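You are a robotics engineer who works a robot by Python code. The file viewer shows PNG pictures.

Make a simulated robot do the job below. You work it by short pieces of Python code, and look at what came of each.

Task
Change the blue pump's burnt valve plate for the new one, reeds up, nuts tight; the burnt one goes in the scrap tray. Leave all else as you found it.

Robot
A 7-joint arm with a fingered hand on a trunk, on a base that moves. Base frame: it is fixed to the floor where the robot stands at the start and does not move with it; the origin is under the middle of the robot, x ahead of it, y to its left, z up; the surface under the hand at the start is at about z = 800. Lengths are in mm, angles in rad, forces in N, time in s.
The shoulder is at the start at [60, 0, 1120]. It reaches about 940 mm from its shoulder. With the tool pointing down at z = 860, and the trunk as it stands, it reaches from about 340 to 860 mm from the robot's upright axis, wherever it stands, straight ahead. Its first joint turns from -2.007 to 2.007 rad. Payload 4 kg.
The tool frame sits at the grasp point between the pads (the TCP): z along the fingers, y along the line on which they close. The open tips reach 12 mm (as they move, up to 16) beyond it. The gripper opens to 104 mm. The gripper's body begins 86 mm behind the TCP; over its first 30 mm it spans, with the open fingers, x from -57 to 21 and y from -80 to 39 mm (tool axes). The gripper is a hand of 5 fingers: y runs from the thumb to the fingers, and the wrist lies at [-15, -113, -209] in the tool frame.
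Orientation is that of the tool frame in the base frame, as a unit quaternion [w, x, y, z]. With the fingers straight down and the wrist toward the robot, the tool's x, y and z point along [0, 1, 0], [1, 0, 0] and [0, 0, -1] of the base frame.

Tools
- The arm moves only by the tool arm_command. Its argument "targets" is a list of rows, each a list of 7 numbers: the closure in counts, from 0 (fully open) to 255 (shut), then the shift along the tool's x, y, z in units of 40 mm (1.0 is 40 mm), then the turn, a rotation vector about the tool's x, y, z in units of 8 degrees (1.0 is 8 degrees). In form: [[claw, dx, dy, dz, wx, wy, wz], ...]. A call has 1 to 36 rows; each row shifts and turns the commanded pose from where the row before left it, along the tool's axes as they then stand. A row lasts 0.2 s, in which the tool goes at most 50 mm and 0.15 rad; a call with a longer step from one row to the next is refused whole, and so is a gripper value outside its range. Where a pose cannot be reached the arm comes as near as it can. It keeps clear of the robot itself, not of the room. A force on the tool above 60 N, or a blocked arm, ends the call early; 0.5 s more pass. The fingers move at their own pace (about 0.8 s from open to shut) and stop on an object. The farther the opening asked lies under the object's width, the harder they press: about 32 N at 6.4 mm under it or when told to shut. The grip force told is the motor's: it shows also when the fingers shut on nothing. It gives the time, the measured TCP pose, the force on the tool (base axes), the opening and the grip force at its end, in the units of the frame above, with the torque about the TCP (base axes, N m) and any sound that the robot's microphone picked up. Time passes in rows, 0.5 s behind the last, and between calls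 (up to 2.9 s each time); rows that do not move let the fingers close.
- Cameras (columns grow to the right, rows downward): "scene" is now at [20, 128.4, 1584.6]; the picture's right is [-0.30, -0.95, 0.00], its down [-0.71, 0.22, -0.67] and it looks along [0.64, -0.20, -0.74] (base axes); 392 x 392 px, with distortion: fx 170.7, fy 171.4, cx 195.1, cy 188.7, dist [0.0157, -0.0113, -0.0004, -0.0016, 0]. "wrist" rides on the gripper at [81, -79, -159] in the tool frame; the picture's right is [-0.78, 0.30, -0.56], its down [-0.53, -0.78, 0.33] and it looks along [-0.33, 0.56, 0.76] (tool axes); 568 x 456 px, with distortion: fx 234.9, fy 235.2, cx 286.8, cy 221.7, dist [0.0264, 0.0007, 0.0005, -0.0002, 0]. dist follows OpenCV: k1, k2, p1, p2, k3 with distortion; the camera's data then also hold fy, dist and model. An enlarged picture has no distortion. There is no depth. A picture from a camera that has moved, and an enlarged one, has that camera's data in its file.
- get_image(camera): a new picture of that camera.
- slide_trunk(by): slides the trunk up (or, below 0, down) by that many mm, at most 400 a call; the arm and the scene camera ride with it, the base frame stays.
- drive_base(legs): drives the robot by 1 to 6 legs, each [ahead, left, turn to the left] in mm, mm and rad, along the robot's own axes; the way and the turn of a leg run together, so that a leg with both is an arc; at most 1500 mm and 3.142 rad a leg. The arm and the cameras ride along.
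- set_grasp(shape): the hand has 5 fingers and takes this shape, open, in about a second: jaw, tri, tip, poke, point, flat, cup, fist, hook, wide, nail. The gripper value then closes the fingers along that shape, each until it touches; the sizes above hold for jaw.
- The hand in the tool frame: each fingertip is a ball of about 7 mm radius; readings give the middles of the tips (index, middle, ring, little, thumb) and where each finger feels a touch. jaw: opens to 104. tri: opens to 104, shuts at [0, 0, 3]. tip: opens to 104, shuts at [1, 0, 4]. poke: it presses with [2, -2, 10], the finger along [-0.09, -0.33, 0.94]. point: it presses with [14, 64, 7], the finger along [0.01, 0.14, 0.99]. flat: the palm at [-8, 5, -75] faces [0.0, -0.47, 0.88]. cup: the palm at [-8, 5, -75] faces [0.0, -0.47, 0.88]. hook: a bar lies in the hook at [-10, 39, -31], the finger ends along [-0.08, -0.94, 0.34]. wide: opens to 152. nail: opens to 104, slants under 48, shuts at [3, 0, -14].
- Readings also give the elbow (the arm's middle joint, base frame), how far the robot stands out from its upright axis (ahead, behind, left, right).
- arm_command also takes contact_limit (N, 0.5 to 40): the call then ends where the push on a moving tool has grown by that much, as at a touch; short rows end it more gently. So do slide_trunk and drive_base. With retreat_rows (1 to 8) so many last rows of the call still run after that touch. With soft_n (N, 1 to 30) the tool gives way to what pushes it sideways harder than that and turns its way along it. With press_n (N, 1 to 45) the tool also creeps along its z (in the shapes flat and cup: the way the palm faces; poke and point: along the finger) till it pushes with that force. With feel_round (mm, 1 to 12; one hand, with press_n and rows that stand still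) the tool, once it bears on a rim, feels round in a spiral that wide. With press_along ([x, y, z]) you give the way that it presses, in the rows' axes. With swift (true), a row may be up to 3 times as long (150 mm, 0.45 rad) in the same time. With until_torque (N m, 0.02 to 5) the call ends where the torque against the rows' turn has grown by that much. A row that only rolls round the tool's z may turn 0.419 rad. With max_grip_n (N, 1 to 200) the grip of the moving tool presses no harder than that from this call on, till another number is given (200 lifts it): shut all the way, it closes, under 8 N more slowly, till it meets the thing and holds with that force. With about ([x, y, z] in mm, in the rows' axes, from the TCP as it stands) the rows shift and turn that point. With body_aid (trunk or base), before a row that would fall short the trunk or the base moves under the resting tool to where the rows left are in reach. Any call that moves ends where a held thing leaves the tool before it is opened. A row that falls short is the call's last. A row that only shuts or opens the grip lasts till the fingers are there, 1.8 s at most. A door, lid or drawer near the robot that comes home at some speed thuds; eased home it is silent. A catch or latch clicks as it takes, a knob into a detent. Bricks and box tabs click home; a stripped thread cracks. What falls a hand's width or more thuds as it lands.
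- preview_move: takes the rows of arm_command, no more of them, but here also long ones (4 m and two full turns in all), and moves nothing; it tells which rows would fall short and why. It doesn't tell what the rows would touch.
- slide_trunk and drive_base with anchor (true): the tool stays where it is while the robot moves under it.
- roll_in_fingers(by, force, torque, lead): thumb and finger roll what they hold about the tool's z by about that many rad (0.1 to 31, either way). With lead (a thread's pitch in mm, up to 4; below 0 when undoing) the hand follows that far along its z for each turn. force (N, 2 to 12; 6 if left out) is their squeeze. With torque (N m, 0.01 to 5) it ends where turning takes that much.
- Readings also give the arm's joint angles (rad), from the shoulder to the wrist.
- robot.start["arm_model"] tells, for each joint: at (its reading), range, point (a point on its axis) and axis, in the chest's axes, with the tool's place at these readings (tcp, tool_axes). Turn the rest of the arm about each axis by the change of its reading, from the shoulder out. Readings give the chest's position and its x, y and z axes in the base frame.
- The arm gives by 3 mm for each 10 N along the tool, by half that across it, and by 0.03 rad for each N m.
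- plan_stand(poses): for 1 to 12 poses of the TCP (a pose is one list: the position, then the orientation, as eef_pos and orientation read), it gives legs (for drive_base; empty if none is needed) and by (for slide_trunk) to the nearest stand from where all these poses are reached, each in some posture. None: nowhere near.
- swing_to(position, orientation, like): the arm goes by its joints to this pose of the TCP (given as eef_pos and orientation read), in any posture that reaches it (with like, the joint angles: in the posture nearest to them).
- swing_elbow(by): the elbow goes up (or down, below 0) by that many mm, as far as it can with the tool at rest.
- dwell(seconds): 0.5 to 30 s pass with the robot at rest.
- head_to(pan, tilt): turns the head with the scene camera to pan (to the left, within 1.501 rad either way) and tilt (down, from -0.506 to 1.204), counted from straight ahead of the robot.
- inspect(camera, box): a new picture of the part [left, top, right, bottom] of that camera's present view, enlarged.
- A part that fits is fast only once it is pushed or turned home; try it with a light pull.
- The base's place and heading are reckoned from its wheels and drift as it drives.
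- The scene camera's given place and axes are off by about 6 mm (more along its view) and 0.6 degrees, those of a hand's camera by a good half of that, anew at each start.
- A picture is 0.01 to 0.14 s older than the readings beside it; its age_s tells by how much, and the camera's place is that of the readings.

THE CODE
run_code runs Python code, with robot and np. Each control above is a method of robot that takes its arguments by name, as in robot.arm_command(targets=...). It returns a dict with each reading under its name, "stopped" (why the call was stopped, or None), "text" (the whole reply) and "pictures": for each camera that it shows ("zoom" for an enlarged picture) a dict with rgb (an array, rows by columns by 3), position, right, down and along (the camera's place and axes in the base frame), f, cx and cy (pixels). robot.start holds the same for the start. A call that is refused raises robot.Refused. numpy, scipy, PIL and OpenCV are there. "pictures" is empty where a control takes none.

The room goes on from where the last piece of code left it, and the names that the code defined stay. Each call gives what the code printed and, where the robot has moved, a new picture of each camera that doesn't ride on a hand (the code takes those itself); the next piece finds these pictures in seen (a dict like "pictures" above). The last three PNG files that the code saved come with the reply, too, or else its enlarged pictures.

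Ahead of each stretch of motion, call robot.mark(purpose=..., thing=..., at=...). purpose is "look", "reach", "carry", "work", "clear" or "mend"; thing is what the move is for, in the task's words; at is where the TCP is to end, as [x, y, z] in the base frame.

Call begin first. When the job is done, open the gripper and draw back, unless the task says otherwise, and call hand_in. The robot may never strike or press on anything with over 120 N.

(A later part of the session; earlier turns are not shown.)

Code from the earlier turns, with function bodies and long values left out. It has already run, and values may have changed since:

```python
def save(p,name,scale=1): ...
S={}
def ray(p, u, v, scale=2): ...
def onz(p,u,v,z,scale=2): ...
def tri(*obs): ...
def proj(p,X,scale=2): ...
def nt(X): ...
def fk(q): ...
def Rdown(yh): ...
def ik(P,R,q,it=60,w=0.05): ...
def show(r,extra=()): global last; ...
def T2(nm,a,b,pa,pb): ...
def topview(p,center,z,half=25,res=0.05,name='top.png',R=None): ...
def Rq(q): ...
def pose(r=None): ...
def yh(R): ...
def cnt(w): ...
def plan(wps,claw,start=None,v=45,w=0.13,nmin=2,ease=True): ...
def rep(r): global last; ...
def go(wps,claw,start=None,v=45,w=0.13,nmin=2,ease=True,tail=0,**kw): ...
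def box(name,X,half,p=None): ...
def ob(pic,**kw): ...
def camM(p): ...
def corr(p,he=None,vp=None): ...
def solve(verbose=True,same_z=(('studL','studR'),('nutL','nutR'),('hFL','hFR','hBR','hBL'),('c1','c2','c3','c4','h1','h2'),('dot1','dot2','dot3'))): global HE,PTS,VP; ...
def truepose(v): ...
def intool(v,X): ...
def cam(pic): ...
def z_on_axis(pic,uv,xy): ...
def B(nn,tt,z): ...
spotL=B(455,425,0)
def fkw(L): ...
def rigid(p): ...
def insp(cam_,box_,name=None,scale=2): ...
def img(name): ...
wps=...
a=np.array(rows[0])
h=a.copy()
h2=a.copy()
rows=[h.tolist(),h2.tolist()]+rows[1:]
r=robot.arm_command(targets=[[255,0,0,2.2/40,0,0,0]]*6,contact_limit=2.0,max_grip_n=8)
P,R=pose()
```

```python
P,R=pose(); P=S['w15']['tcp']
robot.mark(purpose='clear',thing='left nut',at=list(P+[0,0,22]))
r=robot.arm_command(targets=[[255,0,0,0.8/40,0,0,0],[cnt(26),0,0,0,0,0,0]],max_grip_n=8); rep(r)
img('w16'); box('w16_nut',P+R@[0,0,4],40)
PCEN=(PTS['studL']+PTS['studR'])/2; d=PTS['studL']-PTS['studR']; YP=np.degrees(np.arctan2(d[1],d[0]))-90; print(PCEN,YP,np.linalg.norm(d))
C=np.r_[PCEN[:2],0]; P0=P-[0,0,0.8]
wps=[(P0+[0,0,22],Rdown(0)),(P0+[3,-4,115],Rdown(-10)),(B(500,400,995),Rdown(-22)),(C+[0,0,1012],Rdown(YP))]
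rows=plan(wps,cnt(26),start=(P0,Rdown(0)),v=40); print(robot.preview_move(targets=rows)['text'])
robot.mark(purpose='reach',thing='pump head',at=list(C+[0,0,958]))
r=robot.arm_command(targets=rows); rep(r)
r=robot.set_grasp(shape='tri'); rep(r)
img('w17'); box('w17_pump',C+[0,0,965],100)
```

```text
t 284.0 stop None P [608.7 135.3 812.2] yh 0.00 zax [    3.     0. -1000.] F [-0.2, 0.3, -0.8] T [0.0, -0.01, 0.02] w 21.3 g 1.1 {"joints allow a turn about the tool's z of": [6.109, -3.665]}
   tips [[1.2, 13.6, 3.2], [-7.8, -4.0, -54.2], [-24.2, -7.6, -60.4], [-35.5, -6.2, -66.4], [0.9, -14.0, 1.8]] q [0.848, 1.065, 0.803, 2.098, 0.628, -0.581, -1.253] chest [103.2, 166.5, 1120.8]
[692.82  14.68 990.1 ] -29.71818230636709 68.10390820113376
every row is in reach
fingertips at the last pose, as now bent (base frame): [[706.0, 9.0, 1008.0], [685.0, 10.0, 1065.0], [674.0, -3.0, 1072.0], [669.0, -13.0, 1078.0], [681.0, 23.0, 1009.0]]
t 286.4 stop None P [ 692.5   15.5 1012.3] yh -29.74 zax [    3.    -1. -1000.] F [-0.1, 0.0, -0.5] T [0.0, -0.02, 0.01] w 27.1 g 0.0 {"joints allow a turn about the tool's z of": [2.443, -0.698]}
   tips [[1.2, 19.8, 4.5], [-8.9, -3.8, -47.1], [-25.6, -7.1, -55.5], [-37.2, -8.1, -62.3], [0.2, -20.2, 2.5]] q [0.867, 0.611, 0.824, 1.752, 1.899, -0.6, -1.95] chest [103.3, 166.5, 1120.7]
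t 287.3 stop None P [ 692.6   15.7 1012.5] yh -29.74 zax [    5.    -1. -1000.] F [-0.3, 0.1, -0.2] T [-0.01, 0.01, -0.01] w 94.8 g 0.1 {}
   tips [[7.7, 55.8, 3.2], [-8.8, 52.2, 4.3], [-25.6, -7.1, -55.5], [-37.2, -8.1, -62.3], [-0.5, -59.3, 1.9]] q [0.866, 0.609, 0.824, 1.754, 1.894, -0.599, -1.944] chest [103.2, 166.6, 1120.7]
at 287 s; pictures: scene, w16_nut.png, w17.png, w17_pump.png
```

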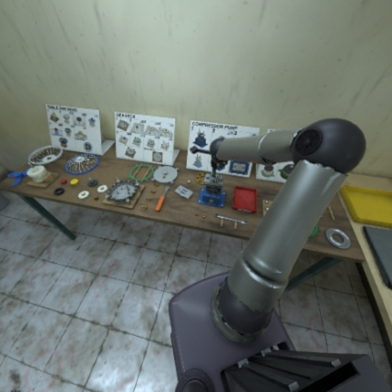

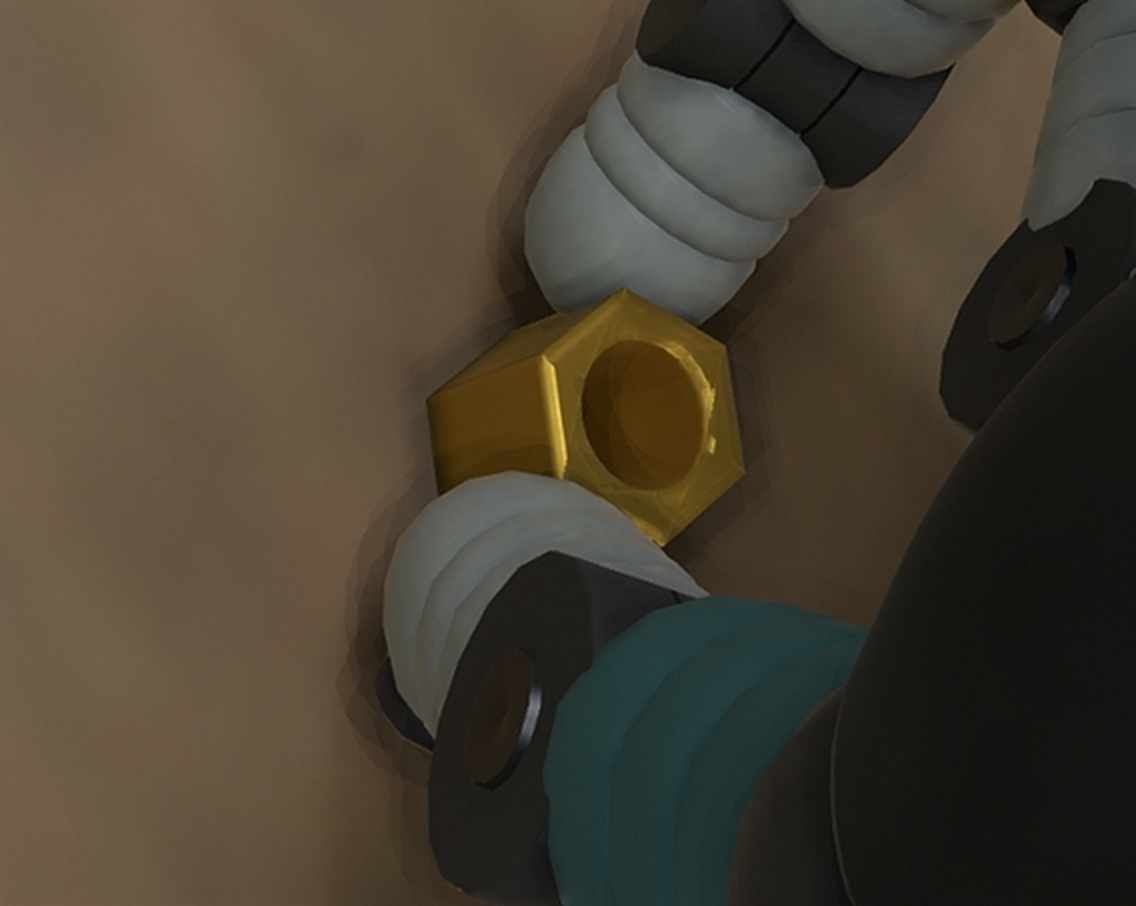

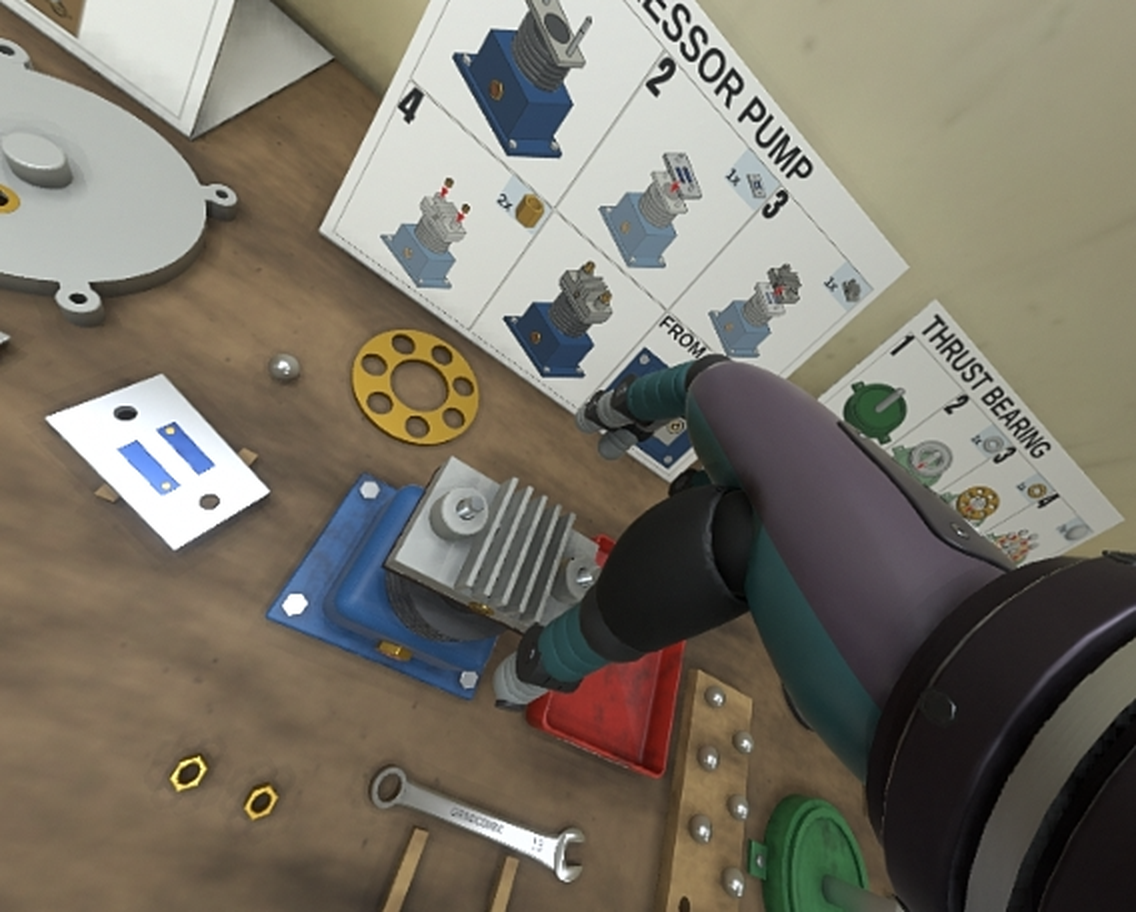

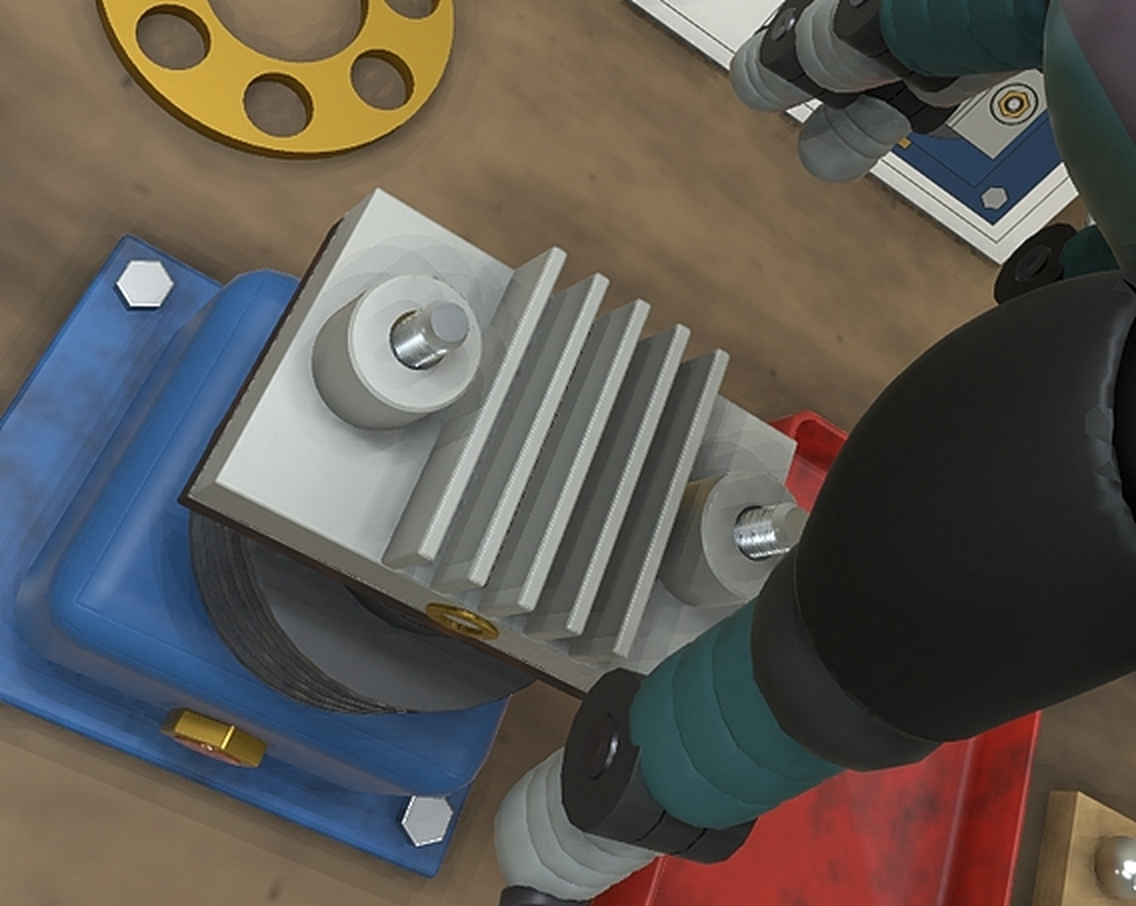

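```python
ob('w17_pump',studL=(449,321),hBL=(379,188),hFL=(215,482),hBR=(796,442),hFLb=(189,495),boltFR=(427,818),boltBL=(145,283))
ob('w12_pump',boltBL=(416,121),boltFL=(132,376)); ob('w3_plate',boltFL=(993,637))
insp('wrist',[75,360,215,425],'w17_nuts'); insp('wrist',[15,175,160,315],'w17_plate'); box('w17_stud',PTS['studL']-[0,0,7],22)
```

```text
at 287 s; pictures: w17_nuts.png, w17_plate.png, w17_stud.png
```

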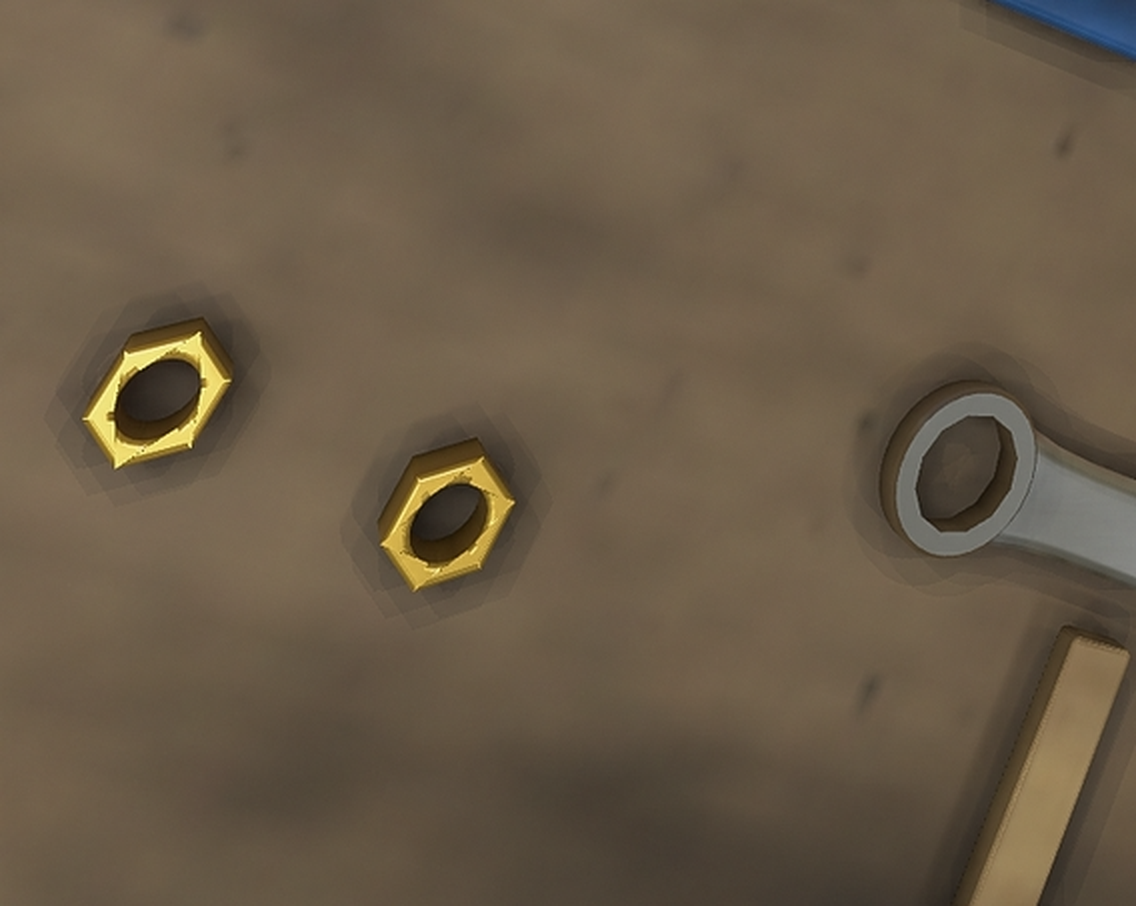

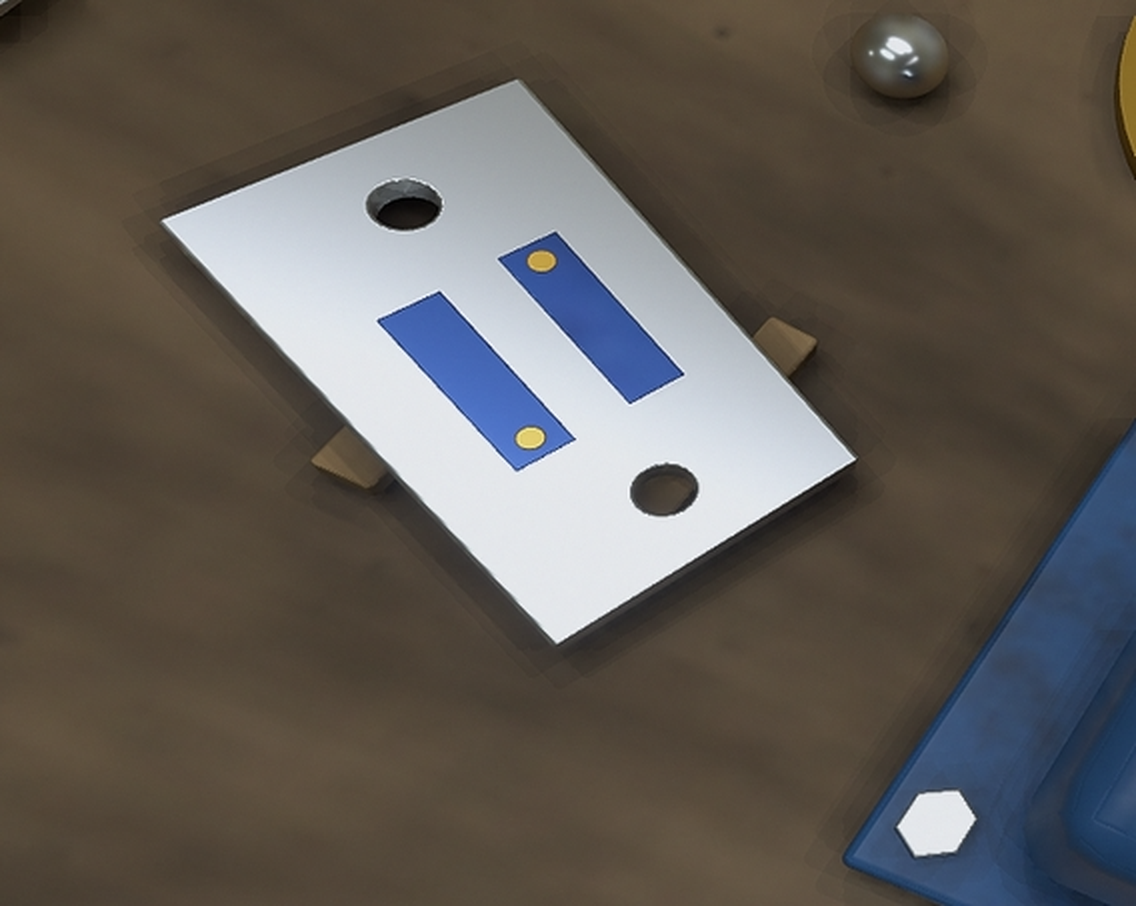

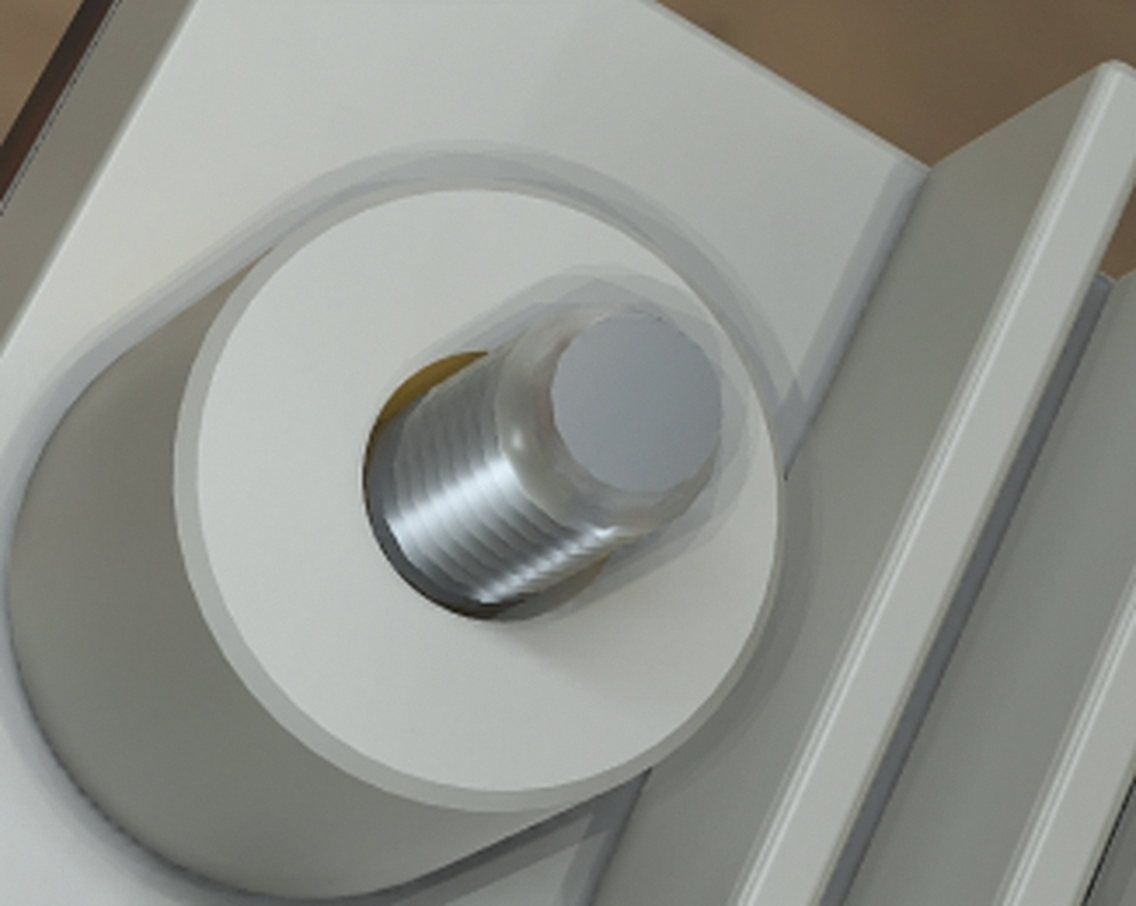

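```python
ob('w17_nuts',nL=(158,398),nR=(448,523),ring=(966,473),dot1=(869,692)); ob('w16_nut',nL=(646,414))
ob('w17_plate',h1=(404,205),h2=(664,490),c1=(162,221),c2=(519,79),c3=(857,460),c4=(557,645),riv=(530,438),riv2=(542,260),boltFL=(937,823))
ob('w17_stud',studL=(637,402))
solve(False)
PCEN=(PTS['studL']+PTS['studR'])/2; d=PTS['studL']-PTS['studR']; C=np.r_[PCEN[:2],0]
e1=PTS['hFL']-PTS['hFR']; e2=PTS['hBL']-PTS['hBR']; print([np.degrees(np.arctan2(v[1],v[0]))-90 for v in (d,e1,e2)],PCEN,(PTS['hFL']+PTS['hFR']+PTS['hBL']+PTS['hBR'])/4)
YP=-29.8; Pt,Rt=truepose('w17'); print(Pt,yh(Rt),Rt[:,2],PTS['nL'],PTS['nR'])
Pg=C-Rdown(YP)@[-0.5,-0.5,0]+[0,0,957.8]
go([(Pg+[0,0,30],Rdown(YP)),(Pg,Rdown(YP))],(0,cnt(72),0,0.6),start=(Pt,Rt),v=16,max_grip_n=24)
img('w18'); box('w18_pump',C+[0,0,960],110)
```

```text
cost 62.66415698977811 HE [ 0.59 -0.95 -1.99] [-5.99 -2.16 -2.29] sd [0.39 0.5  0.78] [1.96 1.44 2.44]
[(('hFRb', 'w1_pump'), [2.1, -1.4]), (('hFR', 'w8_pump'), [3.0, -2.1]), (('hFLb', 'w11_pump'), [2.2, -0.6]), (('c2', 'w5_all'), [0.3, 2.4]), (('s2a', 'w0_span'), [-0.4, -2.0])]
[np.float64(-29.658587477183694), np.float64(-29.625095847617438), np.float64(-29.667595278224283)] [692.76  14.79 990.03] [692.8   14.8  959.72]
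[ 693.53   14.96 1012.53] -29.69374470121433 [ 0. -0. -1.] [609.57 133.42 814.09] [586.46 100.8  813.48]
6 rows
t 289.3 stop None P [693.3  14.8 957.3] yh -29.74 zax [   -3.     1. -1000.] F [-0.9, -0.1, 0.8] T [0.01, -0.03, 0.02] w 71.7 g 0.1 {"joints allow a turn about the tool's z of": [5.76, -0.698]}
   tips [[9.4, 43.0, 5.0], [-8.6, 43.3, 4.1], [-25.6, -7.1, -55.5], [-36.1, -7.7, -61.7], [0.2, -45.0, 2.6]] q [0.785, 0.695, 0.71, 1.778, 1.707, -0.534, -1.758] chest [103.3, 166.6, 1120.7]
at 289 s; pictures: scene, w18.png, w18_pump.png
```

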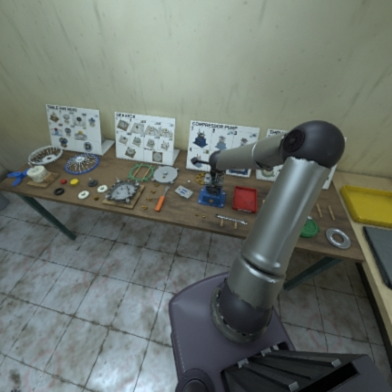

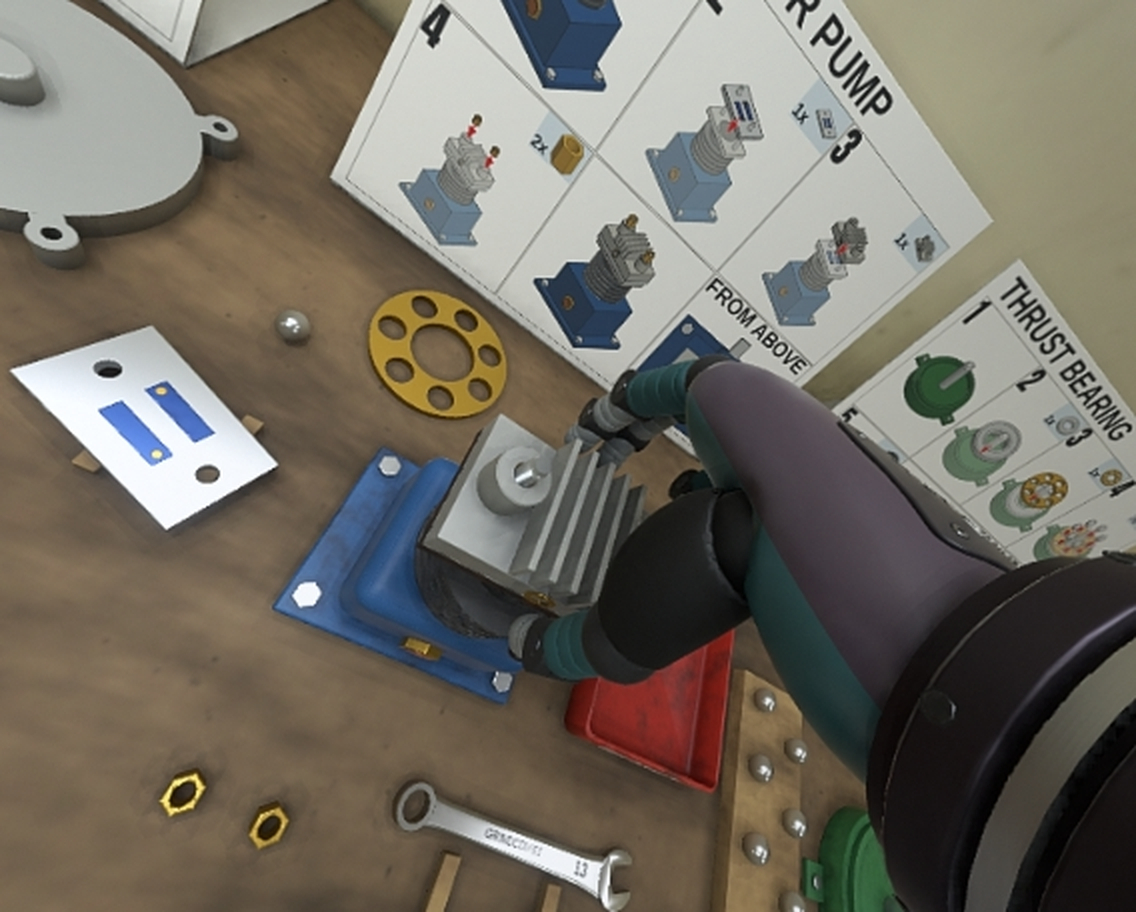

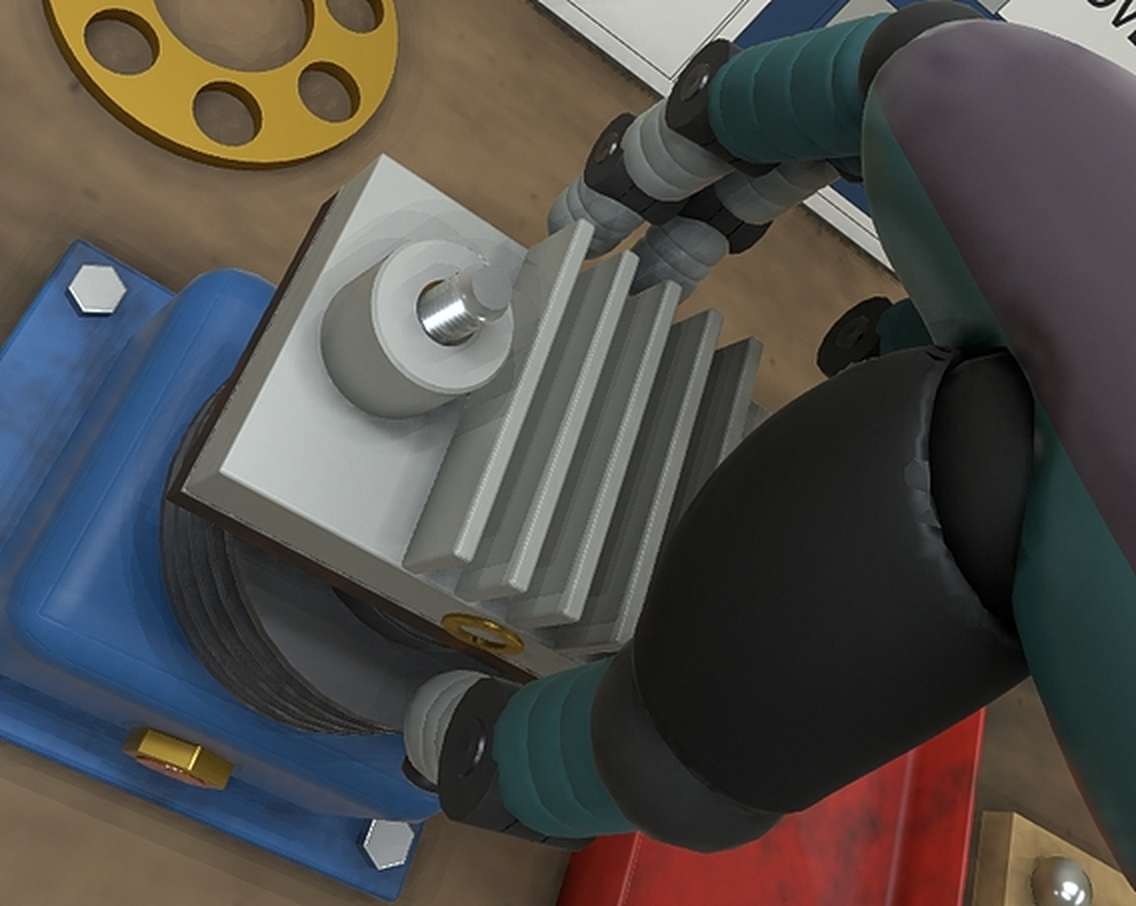

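```python
r=robot.arm_command(targets=[[255,0,0,0,0,0,0]]*3,max_grip_n=24); rep(r)
img('w19'); box('w19_pump',C+[0,0,960],110)
```

```text
t 291.1 stop None P [693.4  14.8 957.3] yh -29.74 zax [   -3.     1. -1000.] F [0.1, 0.1, 0.4] T [0.0, 0.05, 0.0] w 46.5 g 24.4 {'mean force': [0.0, 0.06, 0.03], 'touch': [[7.9, 27.9, 3.9], [-8.6, 26.5, 4.0], None, None, [0.5, -29.0, 3.4]], "joints allow a turn about the tool's z of": [5.76, -0.698]}
   tips [[7.7, 32.0, 4.1], [-8.8, 32.1, 3.7], [-25.8, -7.2, -61.3], [-35.7, -6.8, -67.5], [0.4, -32.6, 2.6]] q [0.785, 0.695, 0.71, 1.778, 1.709, -0.534, -1.759] chest [103.3, 166.5, 1120.7]
at 291 s; pictures: scene, w19.png, w19_pump.png
```

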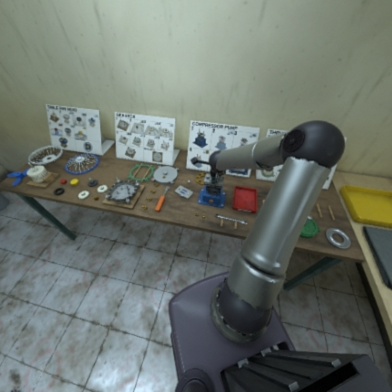

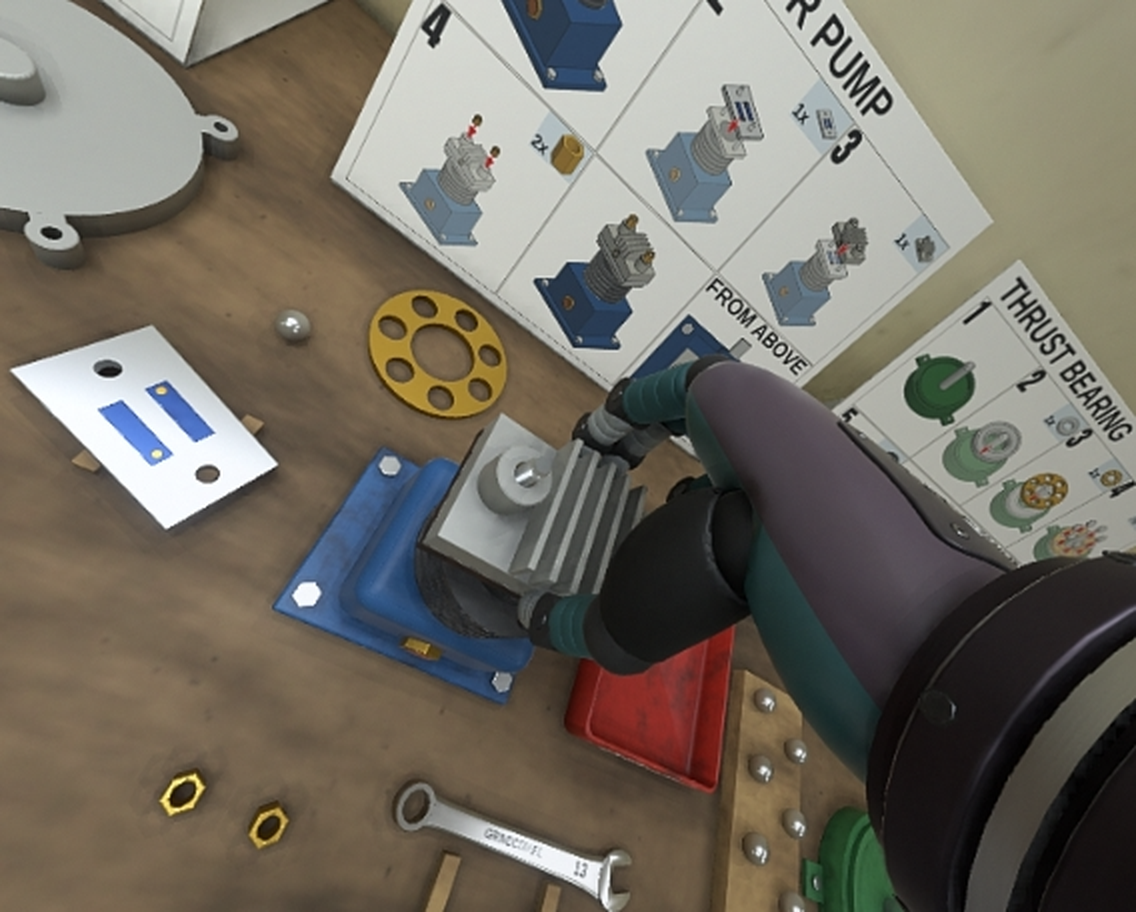

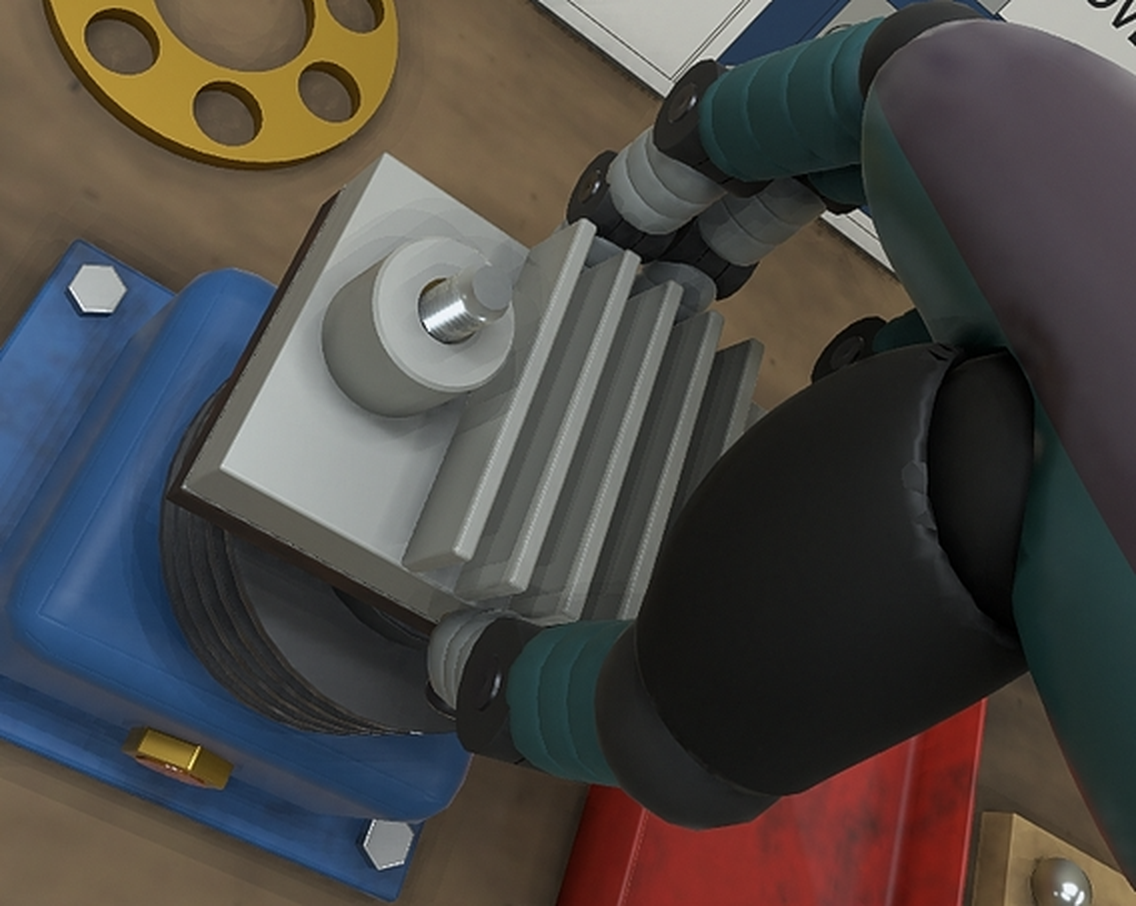

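```python
spotH=B(452,535,0)
robot.mark(purpose='carry',thing='pump head',at=list(spotH+[0,0,813]))
r=robot.arm_command(targets=[[255,0,0,-2.5/40,0,0,0]]+[[255,0,0,-5/40,0,0,0]]*12,max_grip_n=24,contact_limit=14); rep(r)
img('w20'); P,R=pose(); box('w20_pump',P+[0,0,-10],110)
```

```text
t 294.2 stop None P [ 691.9   13.1 1019.2] yh -29.74 zax [   -3.     1. -1000.] F [0.1, -0.1, -3.0] T [0.01, -0.04, 0.02] w 46.0 g 24.0 {'touch': [[8.2, 28.8, 3.5], [-8.5, 27.1, 3.8], None, None, [-0.4, -29.1, 3.0]], "joints allow a turn about the tool's z of": [2.443, -0.698]}
   tips [[7.7, 32.0, 4.1], [-8.8, 32.1, 3.7], [-24.6, -4.8, -65.0], [-36.8, -6.4, -69.6], [0.4, -32.6, 2.6]] q [0.883, 0.606, 0.846, 1.74, 1.932, -0.621, -1.988] chest [103.4, 166.5, 1120.7]
at 294 s; pictures: scene, w20.png, w20_pump.png
```

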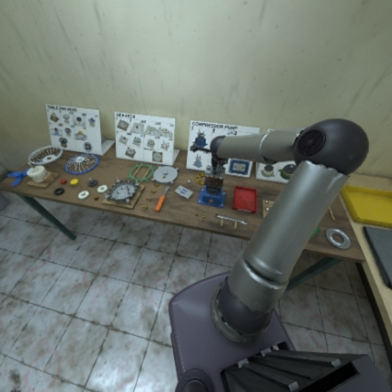

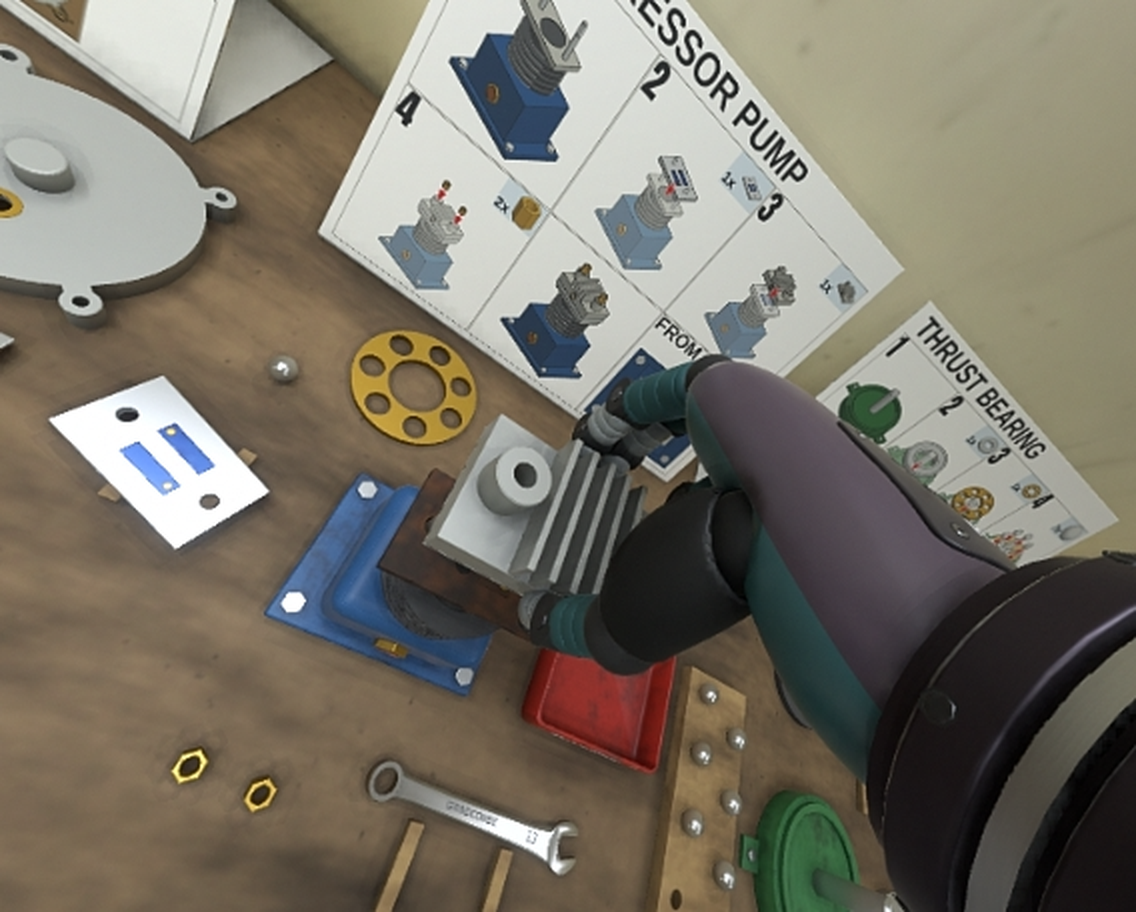

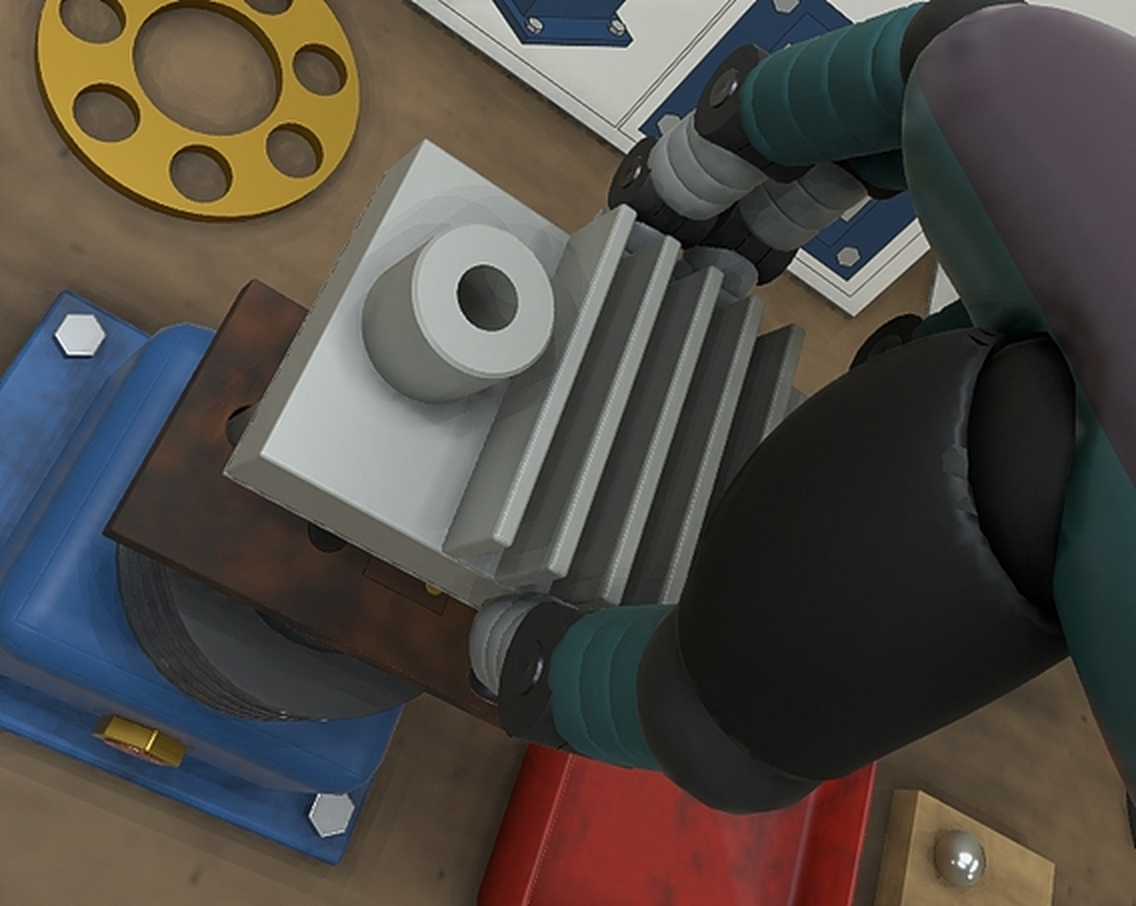

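```python
P=np.array([693.1,14.5,1019.3]); 
wps=[(B(500,440,1000),Rdown(YP)),(spotH+[0,-8,890],Rdown(YP)),(spotH+[0,0,822],Rdown(YP))]
rows=plan(wps,255,start=(P,Rdown(YP)),v=38); print(robot.preview_move(targets=rows)['text'])
r=robot.arm_command(targets=rows,max_grip_n=24); rep(r)
r=robot.arm_command(targets=[[255,0,0,2.5/40,0,0,0]]*7,contact_limit=4.0,max_grip_n=24); rep(r)
img('w21'); P,R=pose(); box('w21_head',P+[0,0,0],110)
```

```text
every row is in reach
fingertips at the last pose, as now bent (base frame): [[693.0, 222.0, 818.0], [684.0, 207.0, 818.0], [644.0, 212.0, 887.0], [638.0, 202.0, 892.0], [633.0, 247.0, 819.0]]
t 296.9 stop None P [660.1 231.6 821.6] yh -29.74 zax [   -3.     1. -1000.] F [0.2, 0.6, -3.0] T [0.0, 0.02, 0.01] w 45.7 g 23.8 {'touch': [[8.0, 26.9, 3.7], [-9.1, 27.2, 4.7], None, None, [0.4, -29.2, 2.4]], "joints allow a turn about the tool's z of": [5.411, -4.189]}
   tips [[7.7, 32.0, 4.1], [-8.8, 32.1, 3.7], [-24.1, -5.9, -65.9], [-36.8, -6.4, -69.6], [0.4, -32.6, 2.6]] q [0.223, 0.976, 0.613, 1.873, 1.251, -0.841, -0.894] chest [103.9, 168.6, 1120.9]
t 298.6 stop stopped in row 6: the force on the tool changed by as much as was asked; the commanded pose now lies on the row's line, as far along as the tool got P [661.6 231.2 814.3] yh -29.74 zax [   -3.     1. -1000.] F [-1.0, -1.5, -2.1] T [-0.01, 0.0, 0.0] w 45.7 g 24.0 {'touch': [[7.9, 26.2, 3.9], [-8.9, 27.1, 3.5], None, None, [-0.2, -28.7, 2.8]], "joints allow a turn about the tool's z of": [5.411, -4.189], 'stopped in row 6': "the force on the tool changed by as much as was asked; the commanded pose now lies on the row's line, as far along as the tool got"}
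   tips [[7.9, 31.2, 3.7], [-8.8, 32.1, 3.7], [-24.1, -5.9, -65.9], [-36.8, -6.4, -69.6], [0.4, -32.6, 2.6]] q [0.229, 0.998, 0.618, 1.864, 1.232, -0.85, -0.888] chest [104.8, 166.4, 1119.8]
at 299 s; pictures: scene, w21.png, w21_head.png
```

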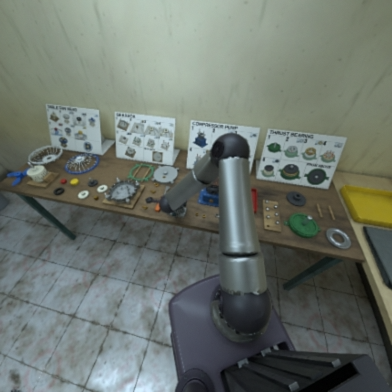

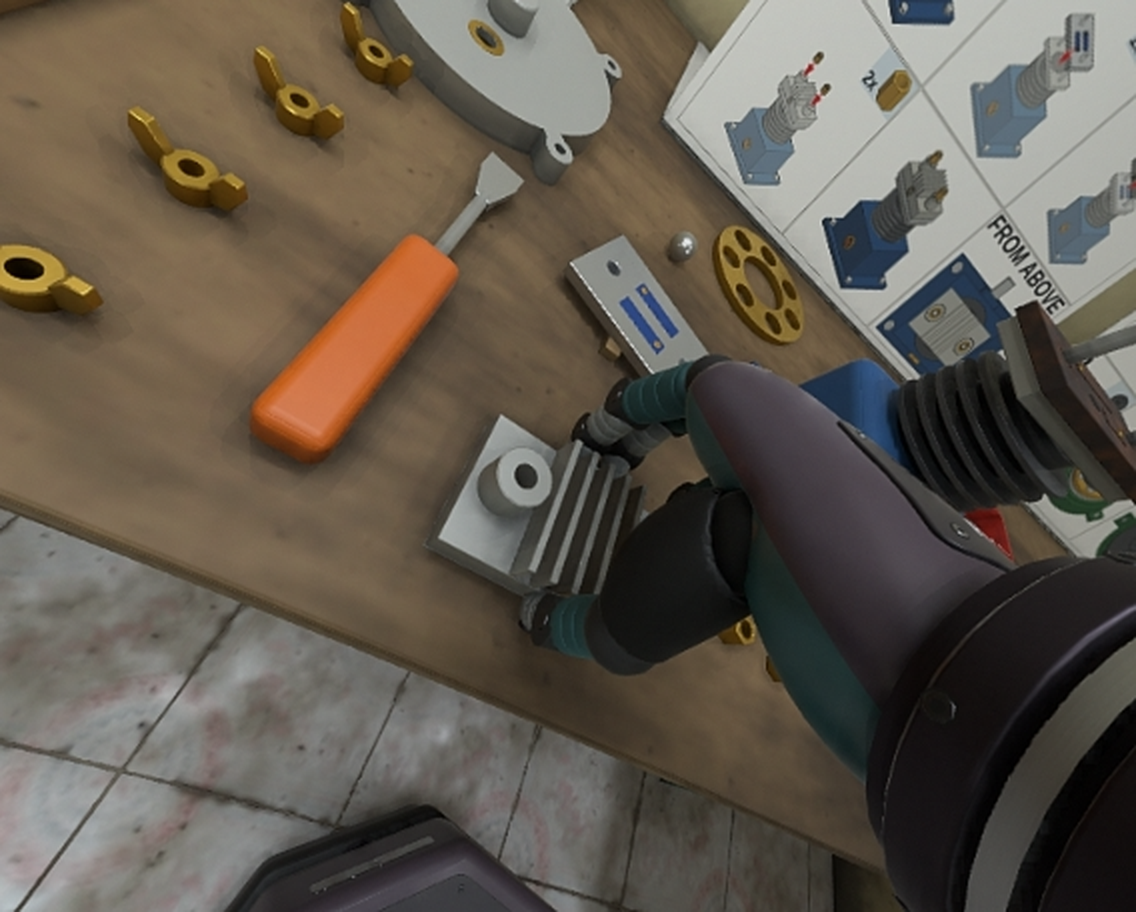

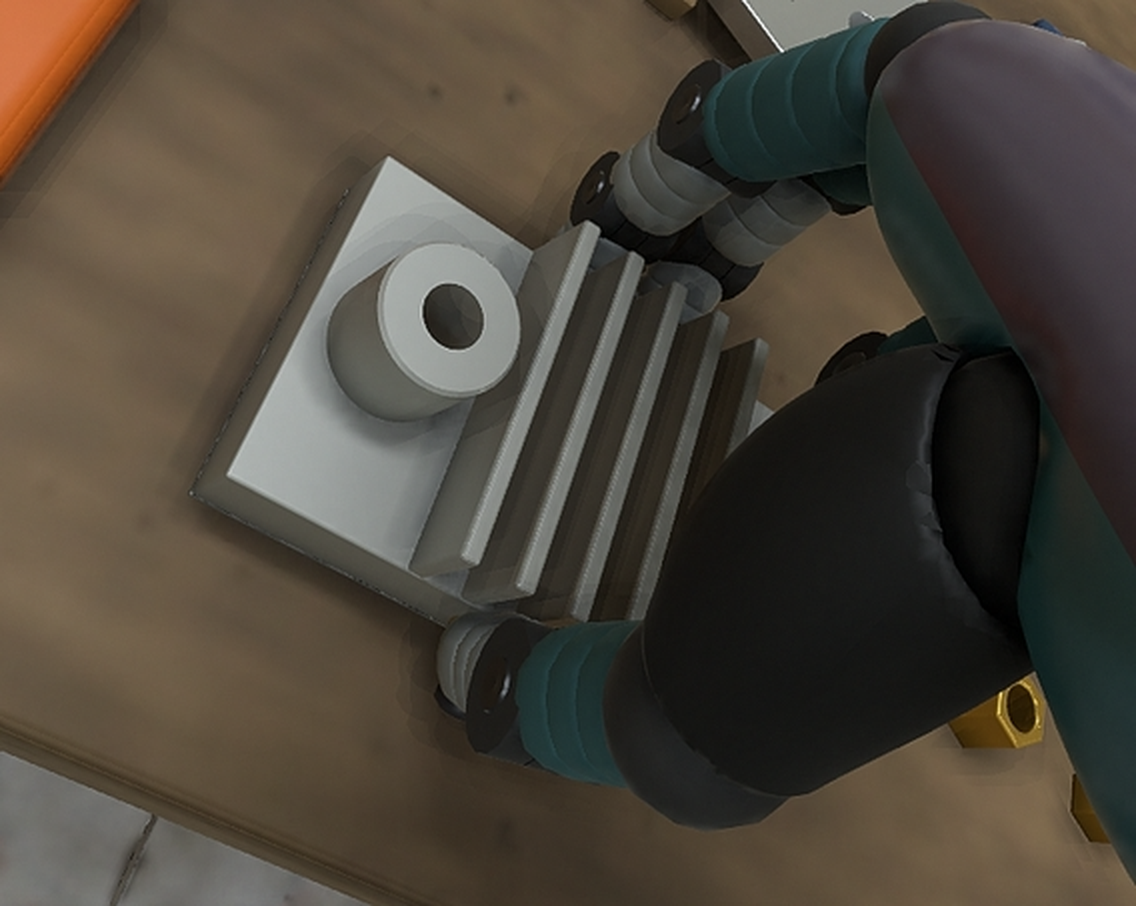

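```python
def tray(pic,uv):
    p=S[pic]; c=corr(p); o,d=ray(c,*uv); R=Rq(p['quat']); return R.T@(o-p['tcp']),R.T@d
def t_on(pic,uv,ax,val):
    o,d=tray(pic,uv); return o+d*(val-o[ax])/d[ax]
print('ring DIP open',t_on('w18_pump',(848,345),0,-18.5),'edge',t_on('w18_pump',(818,362),0,-19),t_on('w18_pump',(832,377),0,-19))
print('ring DIP w17',t_on('w17_pump',(1030,258),0,-18.5),t_on('w17_pump',(996,295),0,-19))
print('ring DIP shut',t_on('w19_pump',(848,352),0,-18.5),t_on('w21_head',(850,358),0,-18.5))
print('mid DIP tip shape',t_on('w4_nutR',(970,280),0,-2.5),t_on('w4_nutR',(882,365),0,-3))
insp('wrist',[310,215,370,265],'w21_ring'); insp('wrist',[480,135,568,270],'w21_pump'); insp('wrist',[270,105,370,200],'w21_plate')
```

```text
ring DIP open [-18.5   19.53 -40.09] edge [-19.    18.75 -33.59] [-19.    14.98 -37.48]
ring DIP w17 [-18.5   22.83 -39.57] [-19.    18.9  -33.64]
ring DIP shut [-18.5   18.2  -40.41] [-18.5   17.26 -40.04]
mid DIP tip shape [ -2.5    3.57 -31.58] [ -3.     0.36 -24.98]
at 299 s; pictures: w21_ring.png, w21_pump.png, w21_plate.png
```

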